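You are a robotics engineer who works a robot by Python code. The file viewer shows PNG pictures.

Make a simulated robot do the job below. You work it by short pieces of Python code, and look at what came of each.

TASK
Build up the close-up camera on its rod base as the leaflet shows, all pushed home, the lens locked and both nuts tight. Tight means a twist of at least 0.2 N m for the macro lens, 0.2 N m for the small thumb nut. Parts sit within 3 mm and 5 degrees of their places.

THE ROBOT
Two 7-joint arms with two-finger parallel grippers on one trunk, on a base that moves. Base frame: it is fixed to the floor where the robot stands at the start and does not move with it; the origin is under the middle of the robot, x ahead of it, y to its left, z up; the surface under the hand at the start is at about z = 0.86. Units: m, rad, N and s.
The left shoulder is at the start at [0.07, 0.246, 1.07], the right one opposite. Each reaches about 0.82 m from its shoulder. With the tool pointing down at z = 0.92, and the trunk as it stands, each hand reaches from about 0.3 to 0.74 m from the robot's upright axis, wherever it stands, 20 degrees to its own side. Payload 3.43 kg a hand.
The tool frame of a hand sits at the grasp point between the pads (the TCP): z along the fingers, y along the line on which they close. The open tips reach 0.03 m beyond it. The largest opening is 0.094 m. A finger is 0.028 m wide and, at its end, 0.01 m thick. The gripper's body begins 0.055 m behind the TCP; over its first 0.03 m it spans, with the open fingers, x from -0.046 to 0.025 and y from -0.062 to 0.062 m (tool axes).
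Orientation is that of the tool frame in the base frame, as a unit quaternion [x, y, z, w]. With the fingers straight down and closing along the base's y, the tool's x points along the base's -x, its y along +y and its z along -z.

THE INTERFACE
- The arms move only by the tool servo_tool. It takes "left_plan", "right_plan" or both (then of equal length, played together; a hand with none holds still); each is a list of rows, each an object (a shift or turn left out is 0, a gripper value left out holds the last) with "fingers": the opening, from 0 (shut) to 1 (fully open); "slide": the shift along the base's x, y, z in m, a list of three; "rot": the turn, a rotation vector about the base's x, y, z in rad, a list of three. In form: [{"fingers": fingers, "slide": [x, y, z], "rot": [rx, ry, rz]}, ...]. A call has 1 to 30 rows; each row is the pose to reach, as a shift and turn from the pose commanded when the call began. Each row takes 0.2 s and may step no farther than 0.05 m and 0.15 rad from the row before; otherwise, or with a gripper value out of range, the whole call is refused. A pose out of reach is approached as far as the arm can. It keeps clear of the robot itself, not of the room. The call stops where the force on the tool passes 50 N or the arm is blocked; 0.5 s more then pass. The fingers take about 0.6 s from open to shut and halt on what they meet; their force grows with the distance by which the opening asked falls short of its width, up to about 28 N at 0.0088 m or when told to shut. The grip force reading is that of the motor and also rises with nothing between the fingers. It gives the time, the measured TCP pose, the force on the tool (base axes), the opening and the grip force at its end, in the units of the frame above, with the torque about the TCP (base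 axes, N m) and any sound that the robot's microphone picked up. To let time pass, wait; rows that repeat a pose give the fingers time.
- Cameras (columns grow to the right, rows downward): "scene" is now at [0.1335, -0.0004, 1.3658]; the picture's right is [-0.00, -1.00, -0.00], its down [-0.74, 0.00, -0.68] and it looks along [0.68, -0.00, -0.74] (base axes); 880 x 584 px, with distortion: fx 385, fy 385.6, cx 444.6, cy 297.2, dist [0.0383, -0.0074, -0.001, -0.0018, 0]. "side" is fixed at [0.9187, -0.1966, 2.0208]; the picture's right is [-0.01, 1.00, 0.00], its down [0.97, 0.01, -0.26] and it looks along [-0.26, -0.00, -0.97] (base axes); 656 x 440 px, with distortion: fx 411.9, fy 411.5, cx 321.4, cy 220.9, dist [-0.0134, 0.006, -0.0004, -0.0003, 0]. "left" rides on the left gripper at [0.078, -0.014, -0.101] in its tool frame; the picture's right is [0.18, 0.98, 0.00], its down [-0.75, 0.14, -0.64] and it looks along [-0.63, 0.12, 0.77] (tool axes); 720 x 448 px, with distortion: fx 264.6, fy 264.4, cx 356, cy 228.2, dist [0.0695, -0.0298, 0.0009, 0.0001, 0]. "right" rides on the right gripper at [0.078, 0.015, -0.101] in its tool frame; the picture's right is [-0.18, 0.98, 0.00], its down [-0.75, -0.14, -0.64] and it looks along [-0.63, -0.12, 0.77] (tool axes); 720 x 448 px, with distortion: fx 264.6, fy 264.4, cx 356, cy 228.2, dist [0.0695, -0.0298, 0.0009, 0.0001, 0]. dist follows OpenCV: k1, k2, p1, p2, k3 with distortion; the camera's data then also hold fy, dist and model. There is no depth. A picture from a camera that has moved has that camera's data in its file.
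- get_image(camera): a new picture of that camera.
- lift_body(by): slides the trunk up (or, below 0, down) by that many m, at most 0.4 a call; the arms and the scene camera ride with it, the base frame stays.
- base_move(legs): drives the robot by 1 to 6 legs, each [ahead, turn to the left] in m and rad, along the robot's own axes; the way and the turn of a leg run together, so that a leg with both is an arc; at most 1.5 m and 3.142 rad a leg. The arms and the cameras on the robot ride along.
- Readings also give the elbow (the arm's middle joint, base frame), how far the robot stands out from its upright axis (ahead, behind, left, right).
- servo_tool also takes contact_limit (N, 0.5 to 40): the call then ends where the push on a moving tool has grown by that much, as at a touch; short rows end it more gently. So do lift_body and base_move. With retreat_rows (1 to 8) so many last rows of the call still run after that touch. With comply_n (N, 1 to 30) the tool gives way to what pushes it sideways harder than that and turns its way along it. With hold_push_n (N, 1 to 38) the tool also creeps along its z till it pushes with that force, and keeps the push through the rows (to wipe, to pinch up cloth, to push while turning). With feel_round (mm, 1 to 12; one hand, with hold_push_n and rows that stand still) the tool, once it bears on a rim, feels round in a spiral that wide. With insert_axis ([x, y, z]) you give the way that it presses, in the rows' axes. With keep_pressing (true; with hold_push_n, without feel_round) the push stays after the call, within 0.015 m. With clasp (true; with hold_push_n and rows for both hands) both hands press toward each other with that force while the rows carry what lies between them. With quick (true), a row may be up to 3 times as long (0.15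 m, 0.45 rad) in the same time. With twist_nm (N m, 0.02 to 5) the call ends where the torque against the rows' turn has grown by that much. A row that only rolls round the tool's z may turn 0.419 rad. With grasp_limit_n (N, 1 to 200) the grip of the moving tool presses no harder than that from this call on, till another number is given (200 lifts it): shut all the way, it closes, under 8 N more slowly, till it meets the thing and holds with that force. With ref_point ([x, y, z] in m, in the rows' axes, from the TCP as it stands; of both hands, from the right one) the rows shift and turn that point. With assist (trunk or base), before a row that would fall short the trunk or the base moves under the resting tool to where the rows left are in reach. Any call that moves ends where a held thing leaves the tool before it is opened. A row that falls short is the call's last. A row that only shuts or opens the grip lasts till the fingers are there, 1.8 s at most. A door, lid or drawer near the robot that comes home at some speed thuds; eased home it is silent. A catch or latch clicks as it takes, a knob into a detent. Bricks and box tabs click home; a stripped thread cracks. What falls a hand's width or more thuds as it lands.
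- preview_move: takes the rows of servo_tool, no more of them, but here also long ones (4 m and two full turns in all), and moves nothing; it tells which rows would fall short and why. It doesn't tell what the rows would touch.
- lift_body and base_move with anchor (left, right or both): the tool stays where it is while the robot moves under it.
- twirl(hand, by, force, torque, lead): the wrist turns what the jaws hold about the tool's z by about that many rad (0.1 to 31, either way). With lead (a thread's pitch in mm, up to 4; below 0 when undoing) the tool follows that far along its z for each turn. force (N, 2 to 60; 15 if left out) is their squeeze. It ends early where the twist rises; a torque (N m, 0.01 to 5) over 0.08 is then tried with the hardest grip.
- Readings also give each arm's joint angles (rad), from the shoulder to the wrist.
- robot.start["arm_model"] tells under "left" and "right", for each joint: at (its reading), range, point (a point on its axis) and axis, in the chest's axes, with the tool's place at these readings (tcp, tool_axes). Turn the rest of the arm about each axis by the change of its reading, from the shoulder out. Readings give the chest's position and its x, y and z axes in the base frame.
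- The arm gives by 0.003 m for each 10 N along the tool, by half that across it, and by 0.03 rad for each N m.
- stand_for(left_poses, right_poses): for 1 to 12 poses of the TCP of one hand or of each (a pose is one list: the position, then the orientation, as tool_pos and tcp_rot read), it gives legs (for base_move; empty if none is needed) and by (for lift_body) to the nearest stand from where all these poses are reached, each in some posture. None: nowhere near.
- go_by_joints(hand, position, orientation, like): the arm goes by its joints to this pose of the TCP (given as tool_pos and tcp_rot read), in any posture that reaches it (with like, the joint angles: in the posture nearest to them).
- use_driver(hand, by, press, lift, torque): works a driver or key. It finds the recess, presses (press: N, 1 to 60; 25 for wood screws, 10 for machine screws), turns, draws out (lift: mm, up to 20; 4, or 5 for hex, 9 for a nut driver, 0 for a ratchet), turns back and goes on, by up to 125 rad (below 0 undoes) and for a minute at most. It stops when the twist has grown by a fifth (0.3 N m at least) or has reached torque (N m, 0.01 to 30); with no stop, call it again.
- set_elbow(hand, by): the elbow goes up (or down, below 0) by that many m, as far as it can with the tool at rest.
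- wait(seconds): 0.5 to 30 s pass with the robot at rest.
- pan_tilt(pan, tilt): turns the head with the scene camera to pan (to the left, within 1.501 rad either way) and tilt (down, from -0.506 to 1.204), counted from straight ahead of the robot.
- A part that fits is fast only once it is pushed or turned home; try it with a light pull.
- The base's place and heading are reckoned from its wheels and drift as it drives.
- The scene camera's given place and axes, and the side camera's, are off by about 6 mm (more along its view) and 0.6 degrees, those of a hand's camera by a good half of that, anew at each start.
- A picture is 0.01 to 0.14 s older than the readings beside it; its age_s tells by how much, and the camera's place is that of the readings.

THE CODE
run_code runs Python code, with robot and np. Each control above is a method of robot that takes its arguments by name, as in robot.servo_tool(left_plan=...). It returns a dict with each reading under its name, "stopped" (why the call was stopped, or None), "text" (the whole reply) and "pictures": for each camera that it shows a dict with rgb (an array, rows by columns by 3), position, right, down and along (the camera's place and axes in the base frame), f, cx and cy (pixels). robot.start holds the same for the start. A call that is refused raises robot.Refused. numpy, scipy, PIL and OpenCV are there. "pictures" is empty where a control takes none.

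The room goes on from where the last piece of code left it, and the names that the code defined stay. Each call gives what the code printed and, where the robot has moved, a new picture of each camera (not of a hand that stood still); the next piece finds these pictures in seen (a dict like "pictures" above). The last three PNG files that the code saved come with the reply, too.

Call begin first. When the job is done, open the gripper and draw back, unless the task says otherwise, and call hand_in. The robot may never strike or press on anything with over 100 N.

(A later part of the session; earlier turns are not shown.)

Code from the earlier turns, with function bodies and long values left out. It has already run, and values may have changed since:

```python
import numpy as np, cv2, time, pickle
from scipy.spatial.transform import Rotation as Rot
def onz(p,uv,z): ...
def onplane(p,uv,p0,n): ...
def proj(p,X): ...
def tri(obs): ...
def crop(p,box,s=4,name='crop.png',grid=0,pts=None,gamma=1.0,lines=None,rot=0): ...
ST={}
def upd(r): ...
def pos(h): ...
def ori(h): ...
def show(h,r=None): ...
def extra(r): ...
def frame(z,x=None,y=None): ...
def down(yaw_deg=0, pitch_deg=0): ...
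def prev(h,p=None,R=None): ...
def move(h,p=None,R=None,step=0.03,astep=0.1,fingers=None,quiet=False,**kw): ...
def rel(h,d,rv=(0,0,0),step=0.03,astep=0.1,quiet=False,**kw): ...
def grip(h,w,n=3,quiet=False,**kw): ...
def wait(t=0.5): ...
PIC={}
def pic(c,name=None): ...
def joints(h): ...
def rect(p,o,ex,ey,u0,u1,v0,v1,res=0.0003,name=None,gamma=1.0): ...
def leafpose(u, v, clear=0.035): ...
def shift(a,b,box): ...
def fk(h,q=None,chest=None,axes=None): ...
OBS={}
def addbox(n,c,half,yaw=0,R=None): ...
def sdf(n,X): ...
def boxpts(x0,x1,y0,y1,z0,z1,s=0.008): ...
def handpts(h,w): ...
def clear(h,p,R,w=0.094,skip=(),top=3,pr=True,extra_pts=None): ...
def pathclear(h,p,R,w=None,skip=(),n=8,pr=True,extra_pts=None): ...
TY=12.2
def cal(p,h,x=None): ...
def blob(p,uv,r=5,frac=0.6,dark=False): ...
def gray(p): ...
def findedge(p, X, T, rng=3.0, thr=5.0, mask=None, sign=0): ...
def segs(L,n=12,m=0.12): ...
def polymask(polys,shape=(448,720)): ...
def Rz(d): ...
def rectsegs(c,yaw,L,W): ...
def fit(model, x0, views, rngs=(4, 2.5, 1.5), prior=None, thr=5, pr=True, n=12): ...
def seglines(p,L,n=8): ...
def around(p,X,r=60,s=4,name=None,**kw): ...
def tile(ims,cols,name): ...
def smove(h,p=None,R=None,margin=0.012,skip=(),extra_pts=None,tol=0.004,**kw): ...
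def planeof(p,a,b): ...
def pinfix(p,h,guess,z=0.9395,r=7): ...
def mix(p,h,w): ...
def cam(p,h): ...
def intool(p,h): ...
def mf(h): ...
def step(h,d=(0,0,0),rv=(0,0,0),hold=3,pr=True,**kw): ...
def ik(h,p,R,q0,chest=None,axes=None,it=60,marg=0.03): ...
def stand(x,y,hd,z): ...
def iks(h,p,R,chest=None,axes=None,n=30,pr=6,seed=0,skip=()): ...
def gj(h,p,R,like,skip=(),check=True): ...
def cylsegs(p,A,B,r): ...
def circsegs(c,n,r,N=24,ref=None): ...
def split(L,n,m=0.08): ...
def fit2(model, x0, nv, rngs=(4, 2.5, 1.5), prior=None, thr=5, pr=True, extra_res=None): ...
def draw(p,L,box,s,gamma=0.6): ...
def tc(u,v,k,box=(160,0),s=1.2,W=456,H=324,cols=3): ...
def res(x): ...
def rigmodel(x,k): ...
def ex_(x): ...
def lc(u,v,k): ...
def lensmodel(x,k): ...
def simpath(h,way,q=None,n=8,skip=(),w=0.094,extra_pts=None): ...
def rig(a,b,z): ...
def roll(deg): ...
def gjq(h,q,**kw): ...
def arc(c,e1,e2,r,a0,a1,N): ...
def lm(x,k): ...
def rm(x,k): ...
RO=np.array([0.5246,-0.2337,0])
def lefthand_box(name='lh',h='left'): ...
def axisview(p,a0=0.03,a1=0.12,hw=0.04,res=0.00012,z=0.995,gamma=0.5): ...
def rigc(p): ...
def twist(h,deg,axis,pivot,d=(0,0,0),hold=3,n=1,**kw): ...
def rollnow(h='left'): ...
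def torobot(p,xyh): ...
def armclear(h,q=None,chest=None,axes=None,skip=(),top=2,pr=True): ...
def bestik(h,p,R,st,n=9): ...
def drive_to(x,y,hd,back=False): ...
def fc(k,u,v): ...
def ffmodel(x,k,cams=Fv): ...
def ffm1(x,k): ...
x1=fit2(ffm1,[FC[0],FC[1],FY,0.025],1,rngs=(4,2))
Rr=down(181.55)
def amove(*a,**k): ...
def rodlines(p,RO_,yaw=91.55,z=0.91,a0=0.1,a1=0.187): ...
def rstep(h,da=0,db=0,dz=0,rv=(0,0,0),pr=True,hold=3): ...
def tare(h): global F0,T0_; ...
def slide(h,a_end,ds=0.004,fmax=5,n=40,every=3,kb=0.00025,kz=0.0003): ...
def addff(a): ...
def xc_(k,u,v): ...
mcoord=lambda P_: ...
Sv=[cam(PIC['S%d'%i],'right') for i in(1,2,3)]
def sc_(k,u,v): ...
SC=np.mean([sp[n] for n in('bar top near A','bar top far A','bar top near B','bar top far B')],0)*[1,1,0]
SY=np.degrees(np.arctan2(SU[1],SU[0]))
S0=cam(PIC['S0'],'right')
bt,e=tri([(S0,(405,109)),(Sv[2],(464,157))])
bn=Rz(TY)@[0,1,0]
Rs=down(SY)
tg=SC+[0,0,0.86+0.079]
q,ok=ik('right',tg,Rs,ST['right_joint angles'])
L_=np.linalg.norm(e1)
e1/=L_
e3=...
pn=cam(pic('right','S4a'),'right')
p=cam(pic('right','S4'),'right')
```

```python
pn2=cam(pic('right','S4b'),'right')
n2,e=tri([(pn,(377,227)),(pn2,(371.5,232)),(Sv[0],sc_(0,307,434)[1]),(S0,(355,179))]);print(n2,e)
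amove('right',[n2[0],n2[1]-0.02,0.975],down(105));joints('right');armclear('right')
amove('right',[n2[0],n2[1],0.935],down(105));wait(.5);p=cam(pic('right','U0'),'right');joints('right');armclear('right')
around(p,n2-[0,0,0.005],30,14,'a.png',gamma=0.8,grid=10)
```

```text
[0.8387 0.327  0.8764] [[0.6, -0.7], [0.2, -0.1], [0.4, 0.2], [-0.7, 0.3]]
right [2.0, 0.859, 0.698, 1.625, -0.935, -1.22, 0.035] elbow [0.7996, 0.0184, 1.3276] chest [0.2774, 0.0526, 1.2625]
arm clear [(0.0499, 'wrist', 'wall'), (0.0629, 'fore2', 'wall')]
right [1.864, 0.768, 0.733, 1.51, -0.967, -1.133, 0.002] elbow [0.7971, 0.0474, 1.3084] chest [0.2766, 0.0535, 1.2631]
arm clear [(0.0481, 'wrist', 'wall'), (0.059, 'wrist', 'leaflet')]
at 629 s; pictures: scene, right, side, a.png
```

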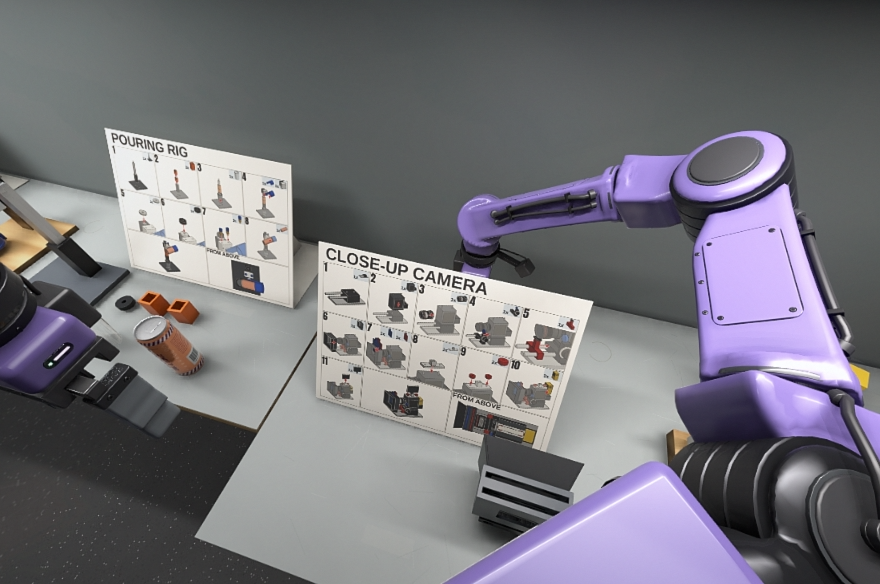

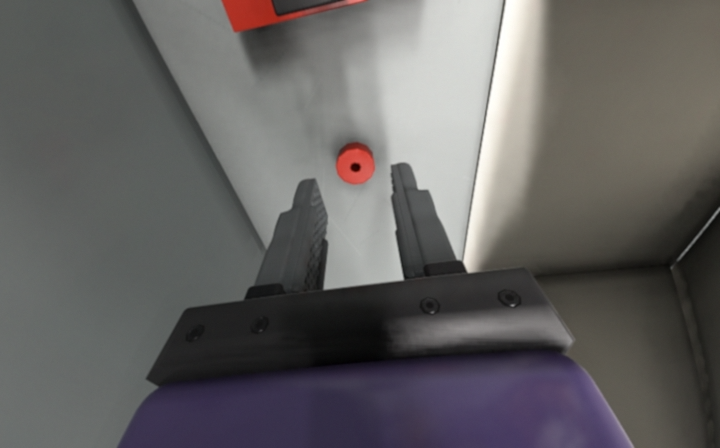

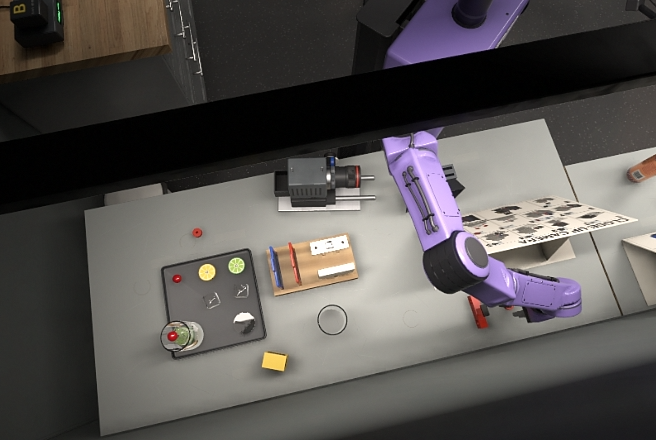

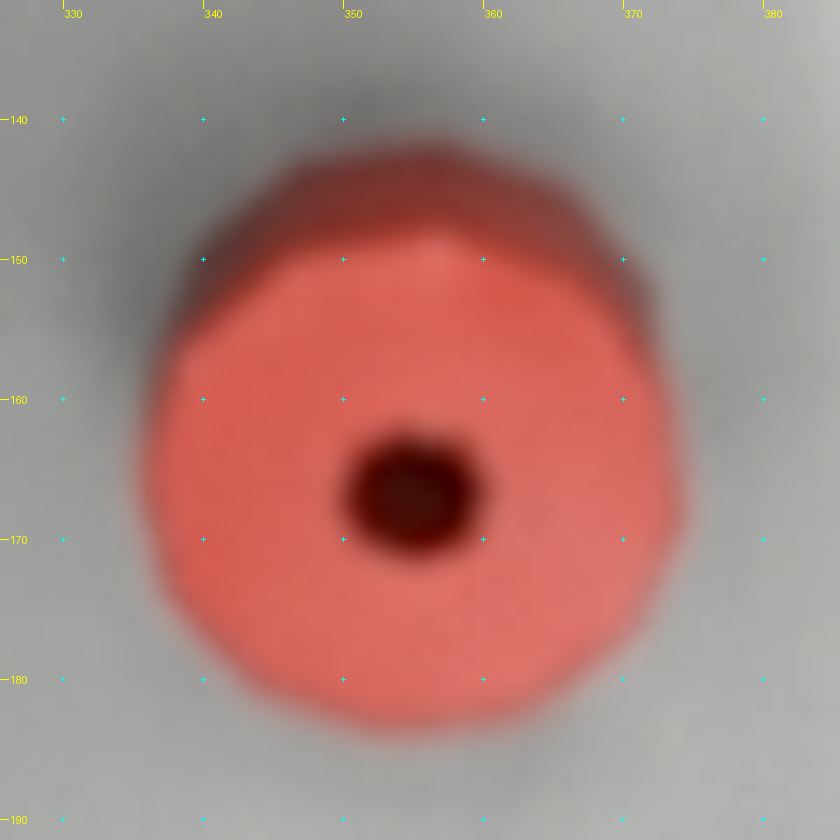

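```python
n2=onz(p,(355,166.7),0.8765);print(n2)
amove('right',[n2[0],n2[1],0.8955],down(105),margin=0.004,step=0.01,contact_limit=3)
grip('right',0);z_g=pos('right')[2]
amove('right',[n2[0],n2[1],0.975],down(105),margin=0.003,step=0.015);show('right')
amove('right',[0.865,0.17,0.985],down(105))
amove('right',[0.84,0.03,0.985],down(105));joints('right')
amove('right',[0.76,0.02,0.96],down(105),margin=0.015);joints('right');armclear('right')
amove('right',[0.76,0.02,z_g+0.006],down(105),margin=0.004,step=0.01)
r=rel('right',[0,0,-0.01],step=0.002,contact_limit=2)
```

```text
[0.8397 0.3277 0.8765]
  >> right joints allow a turn about the tool's z of: [4.189, -3.142]
right pos [0.8403 0.3278 0.8968] x [ 0.254 -0.967  0.005] z [-0.002 -0.006 -1.   ] F [0.8, 0.5, -0.4] T [-0.02, -0.01, 0.0] open 0.0251 grip 27.6 stop None
right pos [0.84   0.3267 0.9753] x [ 0.261 -0.965  0.006] z [ 0.001 -0.006 -1.   ] F [0.0, 0.4, 0.1] T [0.0, -0.01, 0.02] open 0.0251 grip 28.1 stop None
right [2.206, 2.178, 0.86, 2.206, -1.267, -2.028, -0.049] elbow [0.6676, -0.2566, 1.1606] chest [0.2774, 0.0532, 1.262]
right [2.089, 2.363, 0.803, 2.454, -1.436, -1.988, 0.016] elbow [0.6121, -0.2828, 1.149] chest [0.2775, 0.053, 1.2618]
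arm clear [(0.0334, 'wrist', 'leaflet'), (0.0464, 'fore2', 'leaflet')]
elbow up (0.0248, 'upper', 'body') [0.6452, -0.289, 1.2119]
  >> right joints allow a turn about the tool's z of: [3.142, -2.793] | stopped in row 6 (right hand): the force on the tool changed by as much as was asked; the commanded pose now lies on the row's line, as far along as the tool got
right pos [0.7613 0.0193 0.8968] x [ 0.261 -0.965  0.   ] z [ 0.003  0.    -1.   ] F [-0.5, -0.1, -0.9] T [-0.05, 0.0, 0.01] open 0.0251 grip 28.3 stop stopped in row 6 (right hand): the force on the tool changed by as much as was asked; the commanded pose now lies on the row's line, as far along as the tool got
at 646 s; pictures: scene, right, side
```

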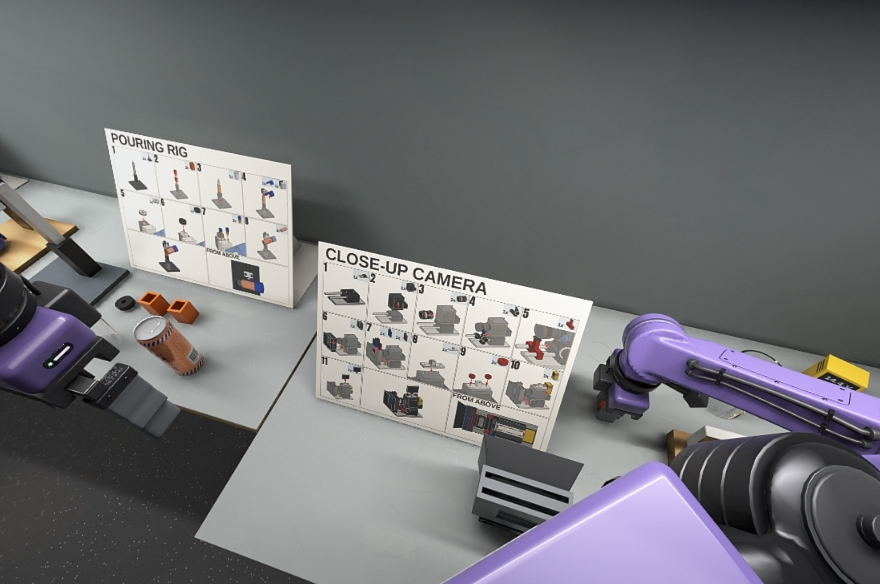

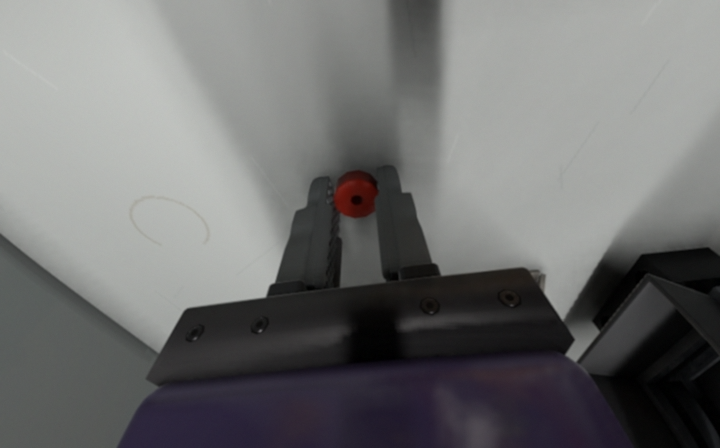

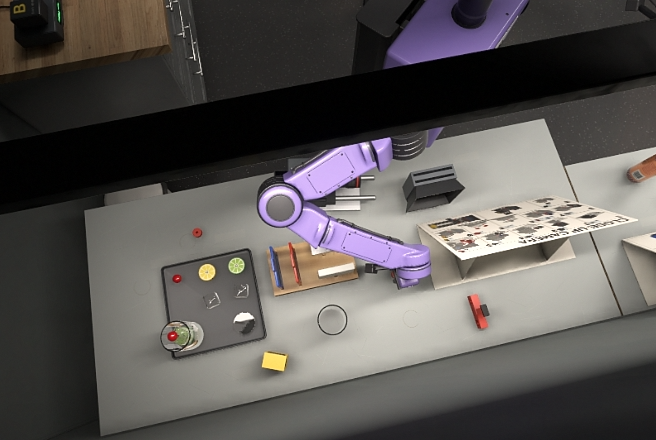

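```python
grip('right',0.04,quiet=True);NUT2=np.array([0.7613,0.0193,0.8765])
def amove(h,p=None,R=None,seg=0.06,aseg=0.5,armmin=0.02,lift_at=0.085,skip=(),margin=0.012,extra_pts=None,tol=0.009,**kw):
    p=pos(h) if p is None else np.array(p,float);R=ori(h) if R is None else R
    b=pathclear(h,p,R,skip=skip,pr=False,extra_pts=extra_pts)
    if b[0]<margin: raise Exception('too close %s'%(b,))
    p0,R0=pos(h),ori(h);rv=(R*R0.inv()).as_rotvec();n=int(max(1,np.ceil(np.linalg.norm(p-p0)/seg),np.ceil(np.linalg.norm(rv)/aseg)))
    kw.setdefault('quiet',True)
    for i in range(1,n+1):
        pp=p0+(p-p0)*i/n;RR=Rot.from_rotvec(rv*i/n)*R0
        q,ok=ik(h,pp,RR,ST[h+'_joint angles'],marg=0.0);cs=armclear(h,q,skip=skip,pr=False,top=200);c=[c for c in cs if c[1] in('upper','fore1')][0]
        if ok and c[0]<lift_at:
            upd(robot.set_elbow(hand=h,by=0.06));print('elbow up',c,ST[h+'_elbow'])
            q,ok=ik(h,pp,RR,ST[h+'_joint angles'],marg=0.0);cs=armclear(h,q,skip=skip,pr=False)
        if ok and cs[0][0]<armmin: raise Exception('arm would be too close %s'%(cs[0],))
        r=smove(h,pp,RR,margin=-1,tol=tol,**kw)
    return r
amove('right',[0.77,0.015,0.96],down(105),margin=0.003,step=0.015)
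amove('right',[0.85,-0.03,1.10],down(105));joints('right')
addbox('nut2',NUT2-[0,0,0.008],[0.013,0.013,0.009])
for y_ in(-8,82,172): print(y_);S=iks('right',[0.99,-0.31,0.95],down(y_),pr=3,skip=('batt',))
prev('right',[0.97,-0.30,1.08],down(20))
```

```text
right [1.726, 2.206, 1.571, 2.231, -0.831, -2.131, -0.106] elbow [0.6414, -0.29, 1.2414] chest [0.2773, 0.053, 1.2613]
-8
  m0.42 [ 1.89  2.14  1.16  1.12 -1.17 -1.65  0.62] elb [ 0.66 -0.28  1.21] (0.0331, 'wrist', 'wall')
  m0.60 [-0.3   1.97  1.78  1.12  0.39 -0.98 -0.21] elb [ 0.77 -0.16  1.34] (0.0331, 'wrist', 'wall')
  m0.44 [ 1.8   2.12  1.16  1.12 -1.12 -1.59  0.6 ] elb [ 0.67 -0.28  1.22] (0.033, 'wrist', 'wall')
82
  m0.60 [0.77 1.96 1.38 1.12 2.08 1.11 1.22] elb [ 0.71 -0.24  1.32] (0.0332, 'wrist', 'wall')
  m0.45 [-0.71  0.87 -1.9   1.12  0.26  2.04  0.91] elb [ 0.66 -0.25  1.13] (0.0332, 'wrist', 'wall')
  m0.47 [1.69 2.1  1.17 1.12 1.21 1.51 1.26] elb [ 0.67 -0.28  1.24] (0.0332, 'wrist', 'wall')
172
  m0.52 [ 1.44  2.05  1.2   1.12  1.46  1.38 -0.28] elb [ 0.68 -0.27  1.26] (0.0332, 'wrist', 'wall')
  m0.81 [ 1.41  0.91 -1.2   1.12 -2.05  1.56 -1.39] elb [ 0.81 -0.04  1.23] (0.0331, 'wrist', 'wall')
  m0.48 [ 1.62  2.08  1.17  1.12  1.28  1.48 -0.3 ] elb [ 0.67 -0.28  1.24] (0.0331, 'wrist', 'wall')
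preview every row is in reach
at 653 s; pictures: scene, right, side
```

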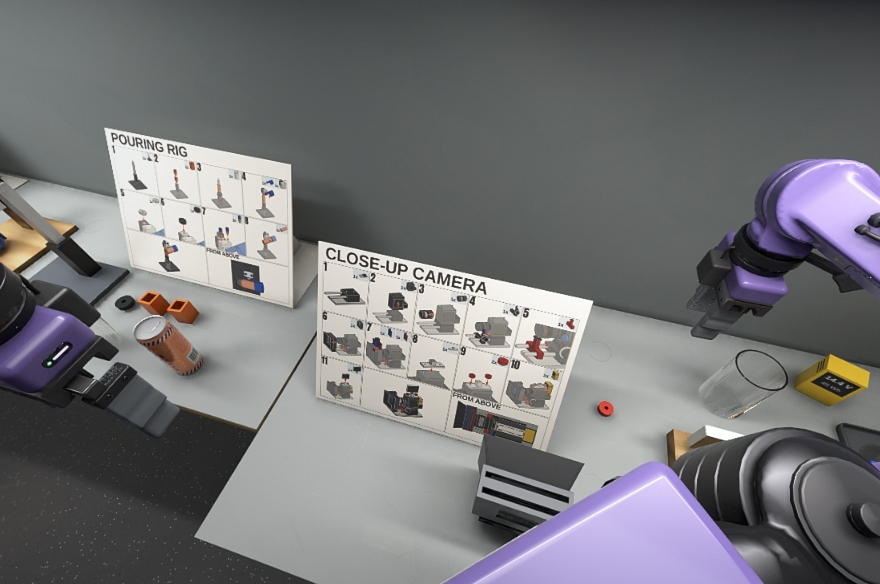

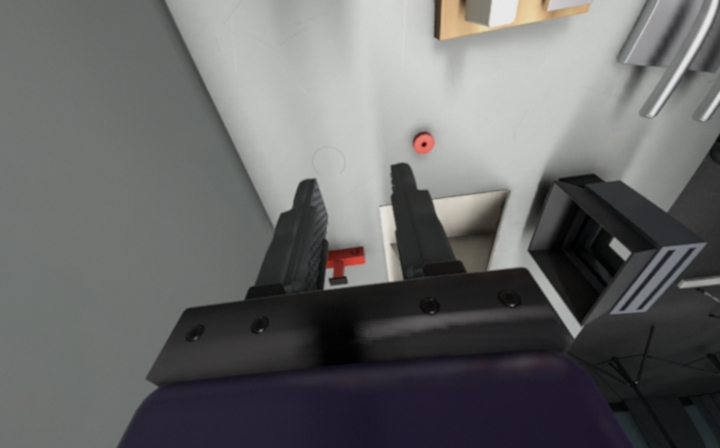

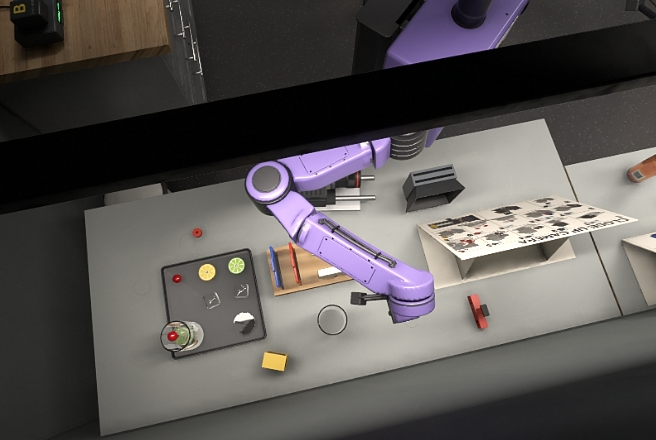

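```python
amove('right',[0.93,-0.20,1.10],down(40),fingers=0.07/0.094)
for i,(p_,y_,t_) in enumerate([([0.965,-0.31,1.04],-8,15),([0.975,-0.33,1.04],70,10),([0.975,-0.28,1.04],-75,10)]):
    if i==2: amove('right',[0.97,-0.30,1.06],down(0))
    amove('right',p_,down(y_,t_));wait(.5);pic('right','T%d'%i);joints('right');armclear('right')
Tv=[cam(PIC['T%d'%i],'right') for i in range(3)]
tile([around(q,[0.99,-0.312,0.915],(85,90),3,gamma=0.7) for q in Tv],3,'a.png')
```

```text
right [1.761, 2.442, 1.471, 1.574, -1.307, -1.599, 0.731] elbow [0.5799, -0.3084, 1.2233] chest [0.278, 0.0525, 1.262]
arm clear [(0.1007, 'upper', 'studR'), (0.1035, 'wrist', 'wall')]
right [1.925, 2.258, 1.499, 1.164, -1.028, -1.991, -0.679] elbow [0.6338, -0.289, 1.2025] chest [0.2765, 0.0522, 1.2615]
arm clear [(0.0717, 'wrist', 'wall'), (0.0847, 'fore2', 'wall')]
right [1.283, 2.225, 1.552, 1.497, -1.079, -1.595, 2.044] elbow [0.6425, -0.2911, 1.2954] chest [0.2768, 0.0538, 1.2534]
arm clear [(0.0427, 'wrist', 'wall'), (0.0557, 'fore2', 'wall')]
at 676 s; pictures: scene, right, side, a.png
```

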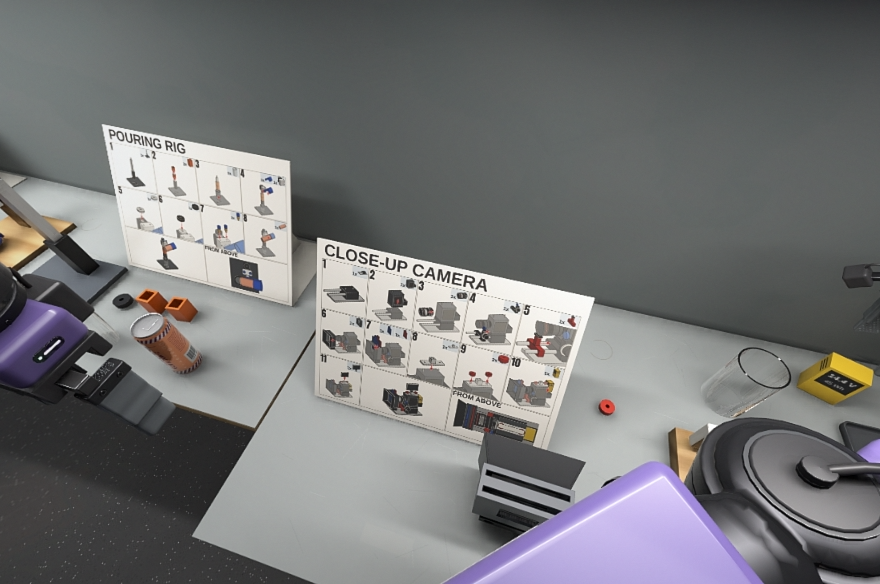

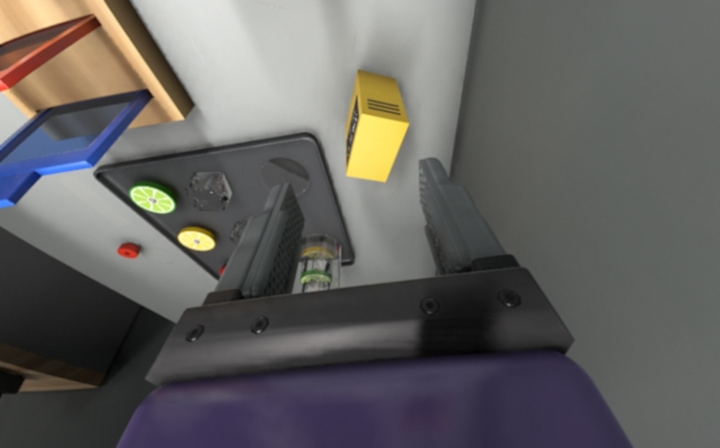

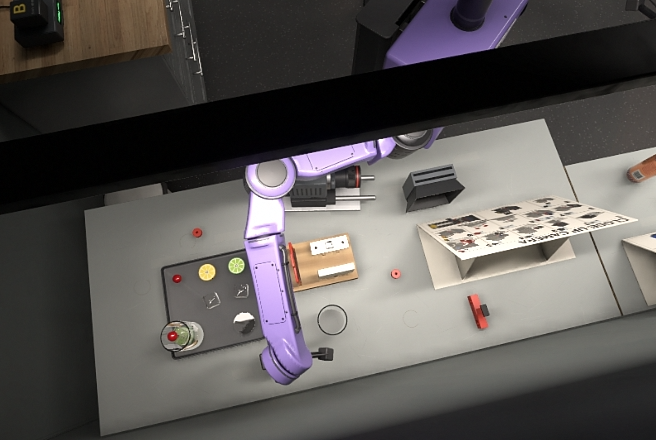

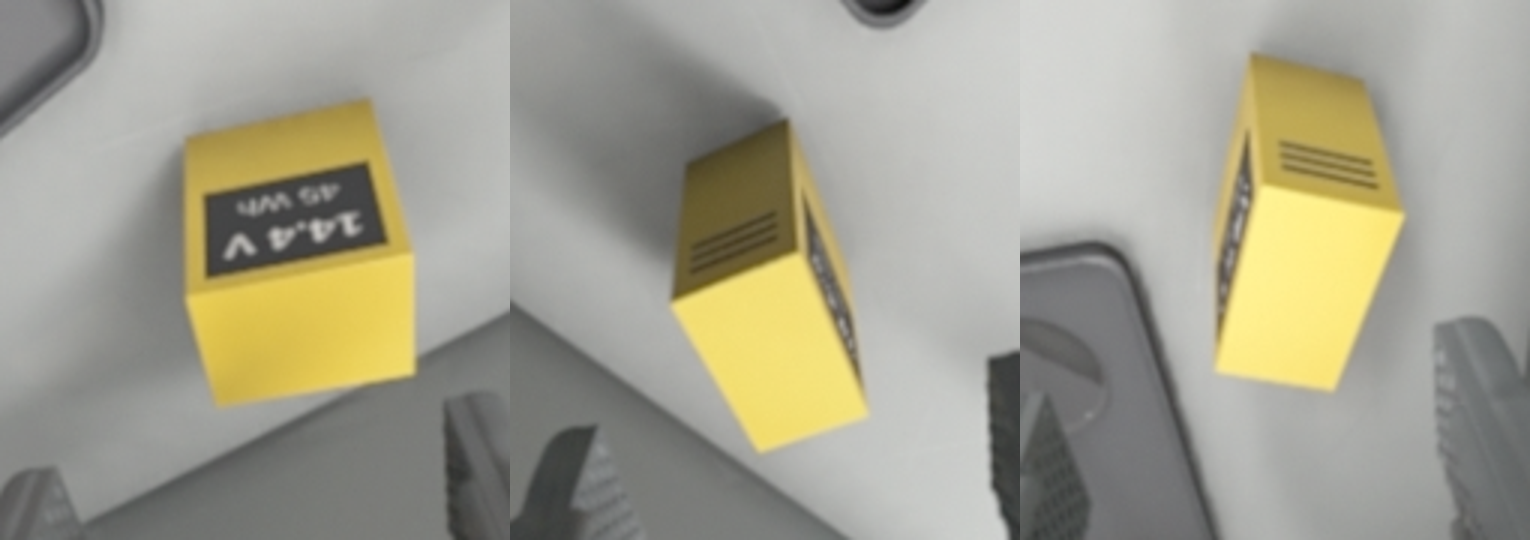

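```python
def tc3(V_,c3,ru,rv,s,cols):
    def f(k,u,v):
        c=proj(V_[k],c3);return (V_[k],tc(u,v,k,(int(c[0])-ru,int(c[1])-rv),s,int(2*ru*s),int(2*rv*s),cols))
    return f
f=tc3(Tv,[0.99,-0.312,0.915],85,90,3,3);bp=[]
for o in [[f(0,187,298),f(1,799,250),f(2,1216,372)],[f(0,413,253),f(1,869,415),f(2,1265,184)],[f(0,415,373),f(1,761,453),f(2,1404,214)],[f(0,218,406),f(1,672,301),f(2,1334,391)]]:
    x,e=tri(o);bp.append(x);print(x,np.abs(e).max())
bp=np.array(bp);BC=bp.mean(0);d=bp[1]+bp[2]-bp[0]-bp[3];BY=np.degrees(np.arctan2(d[1],d[0]))-90
print(BC,BY,np.linalg.norm(d)/2,np.linalg.norm(bp[2]+bp[3]-bp[0]-bp[1])/2)
addbox('batt',[BC[0],BC[1],(BC[2]+0.86)/2],[0.019,0.03,(BC[2]-0.86)/2],BY)
clear('right',BC+[0,0,0.005],down(BY),0.08,top=6);clear('right',BC+[0,0,0.005],down(BY-90),0.06,top=6)
```

```text
[ 0.9724 -0.3268  0.9433] 1.0
[ 0.9807 -0.272   0.9428] 0.4
[ 1.0151 -0.2769  0.9436] 0.5
[ 1.0072 -0.3318  0.943 ] 1.0
[ 0.9939 -0.3019  0.9432] -8.39777120831343 0.05551999797025638 0.03497236628247476
clear [(0.01, 'finger', 'batt'), (0.0177, 'body', 'wall'), (0.0371, 'finger', 'tray'), (0.0374, 'body', 'stirrer'), (0.0482, 'finger', 'wall'), (0.0488, 'finger', 'stirrer')]
clear [(0.011, 'cam', 'wall'), (0.011, 'finger', 'batt'), (0.0157, 'body', 'wall'), (0.0348, 'finger', 'wall'), (0.0381, 'body', 'stirrer'), (0.0414, 'finger', 'tray')]
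at 676 s; pictures: none, as the robot has not moved
```

```python
print('stirrer now',onz(Tv[2],(286,176),0.868))
amove('right',[0.975,-0.30,1.04],down(BY),fingers=0.078/0.094)
amove('right',[BC[0],BC[1],1.0],down(BY))
amove('right',[BC[0],BC[1],0.945],down(BY),margin=0.006,step=0.01,contact_limit=4)
grip('right',0.062,quiet=True);grip('right',0);z_g=pos('right')[2];del OBS['batt']
BAT=boxpts(-.018,.018,-.028,.028,0.0,0.087)
amove('right',[BC[0]-0.005,BC[1],1.0],down(BY),step=0.015);wait(.5);show('right')
amove('right',[0.97,-0.29,1.11],down(BY),extra_pts=BAT)
amove('right',[0.88,-0.10,1.11],down(-50),extra_pts=BAT)
amove('right',[0.81,-0.04,1.05],down(-88.45),extra_pts=BAT);joints('right')
clear('right',[0.81,-0.04,z_g],down(-88.45),0.075,extra_pts=BAT,skip=('table',),top=4)
amove('right',[0.81,-0.04,z_g+0.008],down(-88.45),extra_pts=BAT,margin=0.004,step=0.015);armclear('right')
r=rel('right',[0,0,-0.014],step=0.002,contact_limit=3)
```

```text
stirrer now [ 0.9043 -0.3914  0.868 ]
  >> right joints allow a turn about the tool's z of: [2.618, -3.665]
right pos [ 0.9936 -0.3026  0.9473] x [-0.99   0.14   0.002] z [-0.002 -0.002 -1.   ] F [0.8, -1.1, 5.0] T [-0.01, 0.01, 0.02] open 0.0554 grip 27.8 stop None
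right pos [ 0.9903 -0.3007  0.9973] x [-0.988  0.152  0.006] z [-0.006  0.004 -1.   ] F [0.3, 0.1, -1.5] T [0.0, 0.01, 0.03] open 0.0554 grip 27.8 stop None
right [1.014, 2.382, 1.791, 2.382, -1.028, -1.37, 2.913] elbow [0.6105, -0.2856, 1.3684] chest [0.2789, 0.0517, 1.2615]
clear [(0.0065, 'body', 'rack'), (0.0299, 'held', 'nut2'), (0.0341, 'held', 'rack'), (0.0356, 'finger', 'rack')]
arm clear [(0.1005, 'wrist', 'leaflet'), (0.1019, 'wrist', 'rack')]
  >> right joints allow a turn about the tool's z of: [0.0, -5.934] | stopped in row 7 (right hand): the force on the tool changed by as much as was asked; the commanded pose now lies on the row's line, as far along as the tool got
right pos [ 0.8102 -0.0411  0.9475] x [-0.028  1.    -0.001] z [ 0.004 -0.001 -1.   ] F [-0.6, -1.2, -3.0] T [-0.02, -0.03, 0.04] open 0.0557 grip 28.3 stop stopped in row 7 (right hand): the force on the tool changed by as much as was asked; the commanded pose now lies on the row's line, as far along as the tool got
at 702 s; pictures: scene, right, side
```

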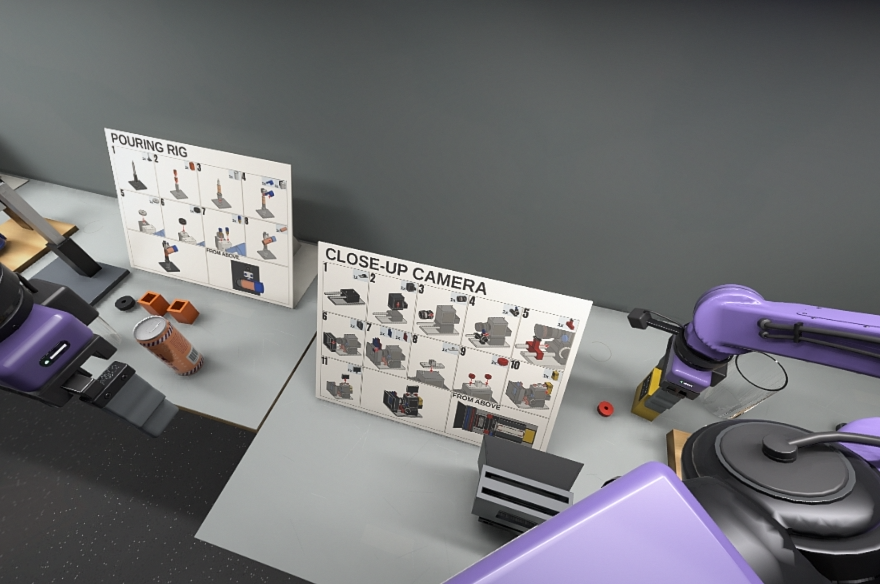

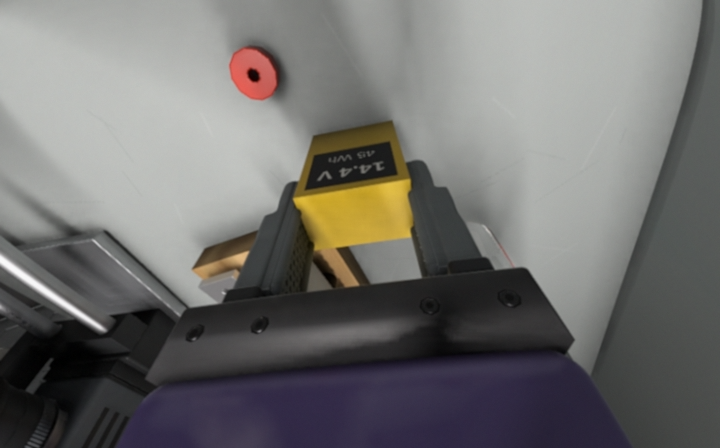

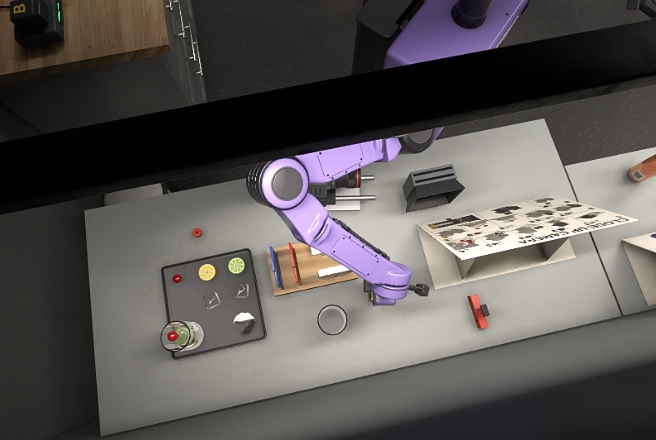

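```python
step('right',[0,0,-0.001]);BATC=pos('right').copy()
grip('right',0.075,quiet=True)
addbox('batt',[BATC[0],BATC[1],0.902],[0.028,0.018,0.042],1.55)
amove('right',[0.812,-0.04,1.02],None,margin=0.004,step=0.015)
amove('right',[0.87,-0.03,1.05],down(0),fingers=0.04/0.094);amove('right',[0.88,0.05,1.03],down(100))
amove('right',[0.868,0.19,0.99],down(105));amove('right',[0.861,0.242,0.975],down(105))
amove('right',[0.861,0.242,0.974],Rs,margin=0.014);joints('right');wait(.5);p=cam(pic('right','S4'),'right')
def supm(x,k):
    R=Rz(x[2]);o=np.array([x[0],x[1],0.86]);W=lambda u,v,z:o+R@np.array([u,v,z]);H=0.025;t=0.010
    return p,None,split([(W(-0.042,-t,H),W(-0.02,-t,H)),(W(-0.042,t,H),W(-0.02,t,H))],6)+split([(W(-0.0445,-t,0.001),W(-0.0445,t,0.001))],4)+split([(W(0.0145,-0.007,0.066),W(0.0145,0.007,0.066))],3)
x1=fit2(supm,[SC[0],SC[1],SY],1,rngs=(4,2),prior=[1,1,0.7]);draw(p,supm(x1,0)[2],(290,20,420,220),4,0.7).save('a.png')
```

```text
[ 0.8094 -0.0396  0.9485] F [ 0.4  0.3 -2.6] T [-0.02, -0.04, -0.02] 0.0557
right [1.471, 1.248, 1.415, 1.758, -1.182, -1.583, 1.7] elbow [0.8083, -0.0808, 1.2441] chest [0.277, 0.0529, 1.2619]
fit [ 0.8591  0.2402 15.2341] n 22 med px 0.09
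at 728 s; pictures: scene, right, side, a.png
```

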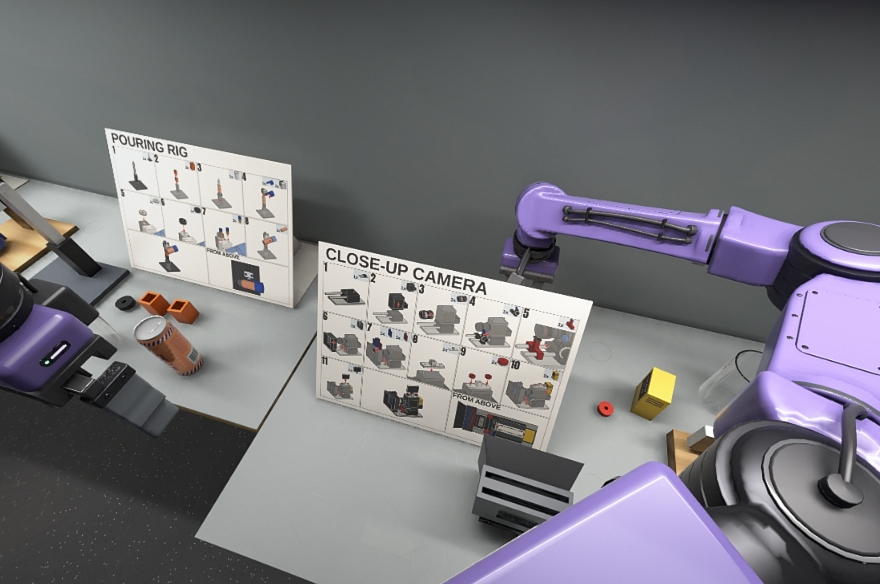

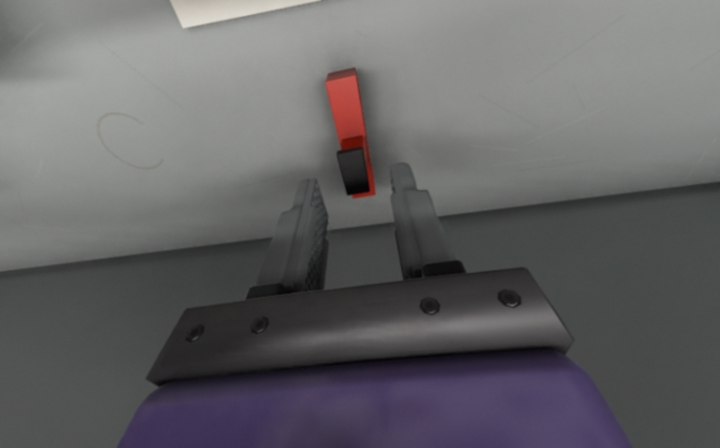

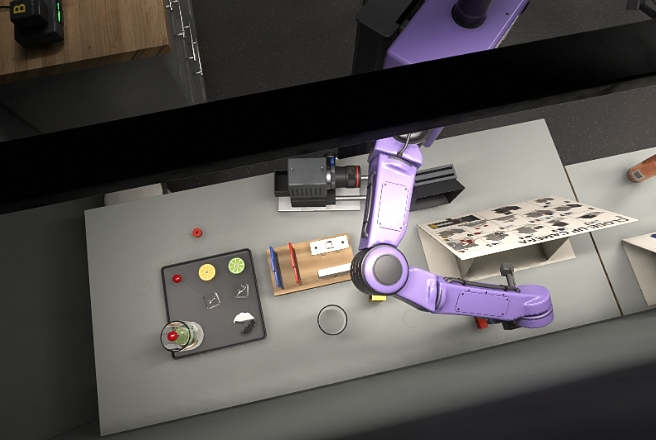

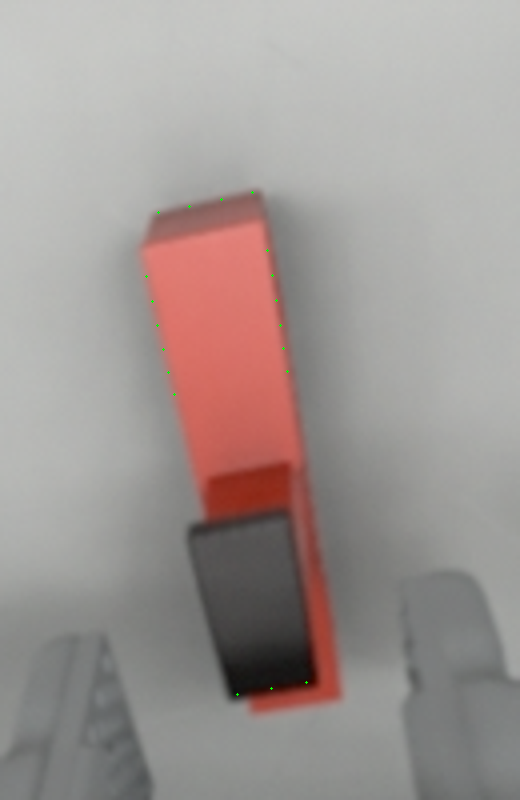

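```python
tg=np.array([0.8588,0.2403,0.939])
amove('right',tg,Rs,margin=0.005,step=0.008,contact_limit=3)
grip('right',0.025,quiet=True);grip('right',0);wait(.5);pic('right','S5');sup_gp=pos('right').copy();print(sup_gp)
del OBS['sup'],OBS['suppost']
SUP=boxpts(-.045,.045,-.01,.01,0.054,0.079)
amove('right',[0.861,0.242,0.974],Rs,step=0.01);wait(.5);pic('right','S6');show('right')
amove('right',[0.861,0.242,0.974],down(105),extra_pts=SUP)
amove('right',[0.87,0.17,1.02],down(105),extra_pts=SUP)
amove('right',[0.85,0.0,1.19],down(150),extra_pts=SUP);joints('right')
amove('right',[0.82,-0.03,1.19],down(215),extra_pts=SUP);joints('right')
upd(robot.pan_tilt(pan=-0.15,tilt=0.95))
drive_to(0.09,-0.10,12,back=True);show('right');show('left')
```

```text
elbow up (0.0786, 'fore1', 'leaflet') [0.8073, -0.0589, 1.3065]
  >> right joints allow a turn about the tool's z of: [2.967, -4.538]
right pos [0.8585 0.2411 0.9405] x [-0.965 -0.262 -0.002] z [ 0.002  0.002 -1.   ] F [1.2, 0.4, 1.3] T [0.03, 0.03, -0.03] open 0.0157 grip 28.5 stop None
[0.8585 0.2411 0.9405]
right pos [0.8608 0.2411 0.9737] x [-0.965 -0.262  0.006] z [-0.006 -0.003 -1.   ] F [0.0, -0.2, -1.1] T [-0.03, 0.01, 0.01] open 0.0157 grip 27.5 stop None
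right [1.93, 2.005, 1.684, 2.15, -0.286, -2.723, -0.319] elbow [0.696, -0.2601, 1.2289] chest [0.2777, 0.0515, 1.2616]
right [1.698, 2.178, 1.892, 2.262, -0.335, -2.538, -1.653] elbow [0.6488, -0.2915, 1.2527] chest [0.2774, 0.052, 1.2629]
[[0.0, -0.297], [-0.243, 0.0], [0.0, -0.463]]
[0.085, -0.0987, 0.202] None
right pos [ 0.4191 -0.5342  1.1931] x [ 0.987 -0.159  0.   ] z [-0.    -0.004 -1.   ] F [-0.2, -1.0, -0.4] T [0.02, 0.01, 0.01] open 0.0157 grip 28.0 stop None
left pos [0.4263 0.1489 1.2312] x [-0.869  0.495  0.005] z [-0.003  0.005 -1.   ] F [-0.5, -0.1, -0.6] T [-0.02, -0.01, 0.0] open 0.0937 grip 0.1 stop None
at 758 s; pictures: scene, right, left, side
```

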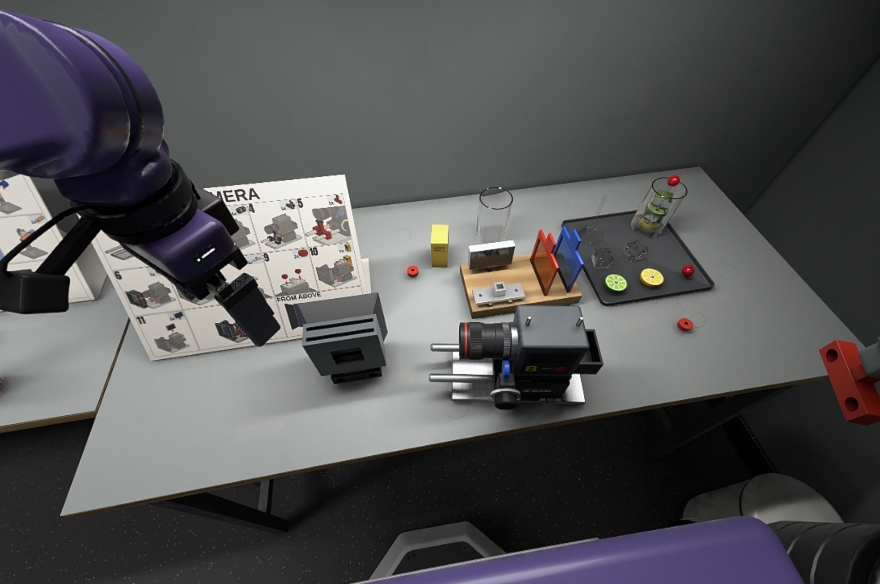

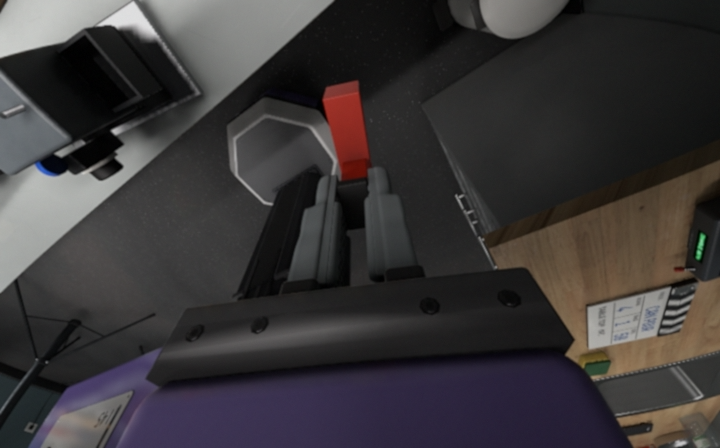

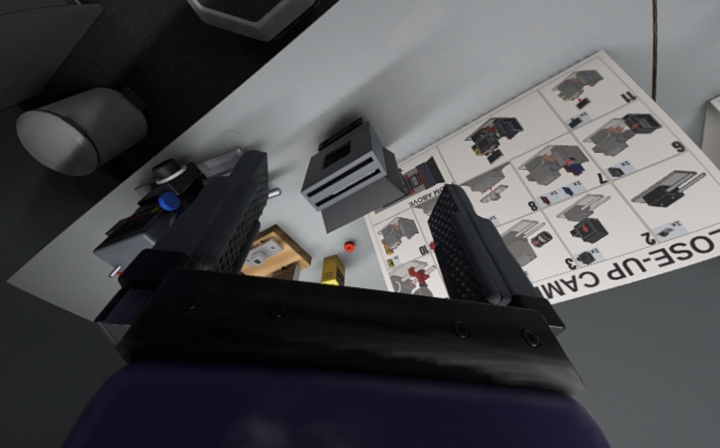

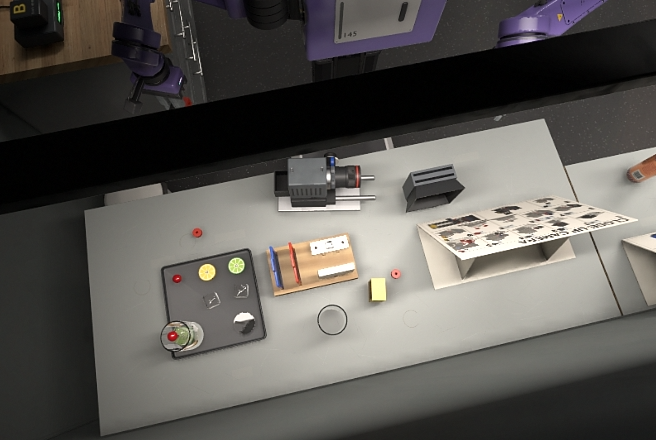

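```python
amove('left',[0.38,0.28,1.2],down(-30))
amove('right',[0.47,-0.30,1.19],Rr,extra_pts=SUP)
amove('right',rig(0.205,0.0,1.16),Rr,extra_pts=SUP)
amove('right',rig(0.21,0.0,1.02),Rr,extra_pts=SUP);wait(.5);p=cam(pic('right','S7'),'right');joints('right');armclear('right')
def supin(q):
    def m(x,k):
        R=Rz(x[2]);W=lambda u,v,z:np.array([x[0],x[1],0.0805])+R@np.array([u,v,-z]);H=0.025;t=0.010
        return q,None,split([(W(0.042,-t,H),W(0.015,-t,H)),(W(0.042,t,H),W(0.015,t,H))],6)+split([(W(0.0445,-t,0.001),W(0.0445,t,0.001))],4)
    return fit2(m,[0,0,0],1,rngs=(4,2))
for k in('S5','S6','S7'): supin(intool(PIC[k],'right'))
x=fit2(lambda x,k:(p,None,split(rodlines(p,RO+[x[0],0,0],x[1],a0=0.15,a1=0.183),6)),[0.,91.55],1,rngs=(5,2),thr=2,prior=[1,0.2])
crop(p,(290,20,520,220),4,'a.png',gamma=0.6,lines=seglines(p,rodlines(p,RO+[x[0],0,0],x[1])),grid=20)
```

```text
elbow up (0.0589, 'fore1', 'studR') [0.4948, -0.3629, 1.2597]
right [1.494, 0.414, 1.511, 1.796, -1.098, -1.812, -1.014] elbow [0.492, -0.3547, 1.2346] chest [0.086, -0.0972, 1.2596]
arm clear [(0.1066, 'fore1', 'studR'), (0.1131, 'fore1', 'studF')]
fit [ 0.0006 -0.0004 -0.6543] n 16 med px 0.08
fit [ 0.0005 -0.0004 -0.13  ] n 16 med px 0.46
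fit [ 0.0006 -0.     -0.9033] n 16 med px 0.44
fit [-0.0001 91.5663] n 26 med px 0.08
at 777 s; pictures: scene, right, left, side, a.png
```

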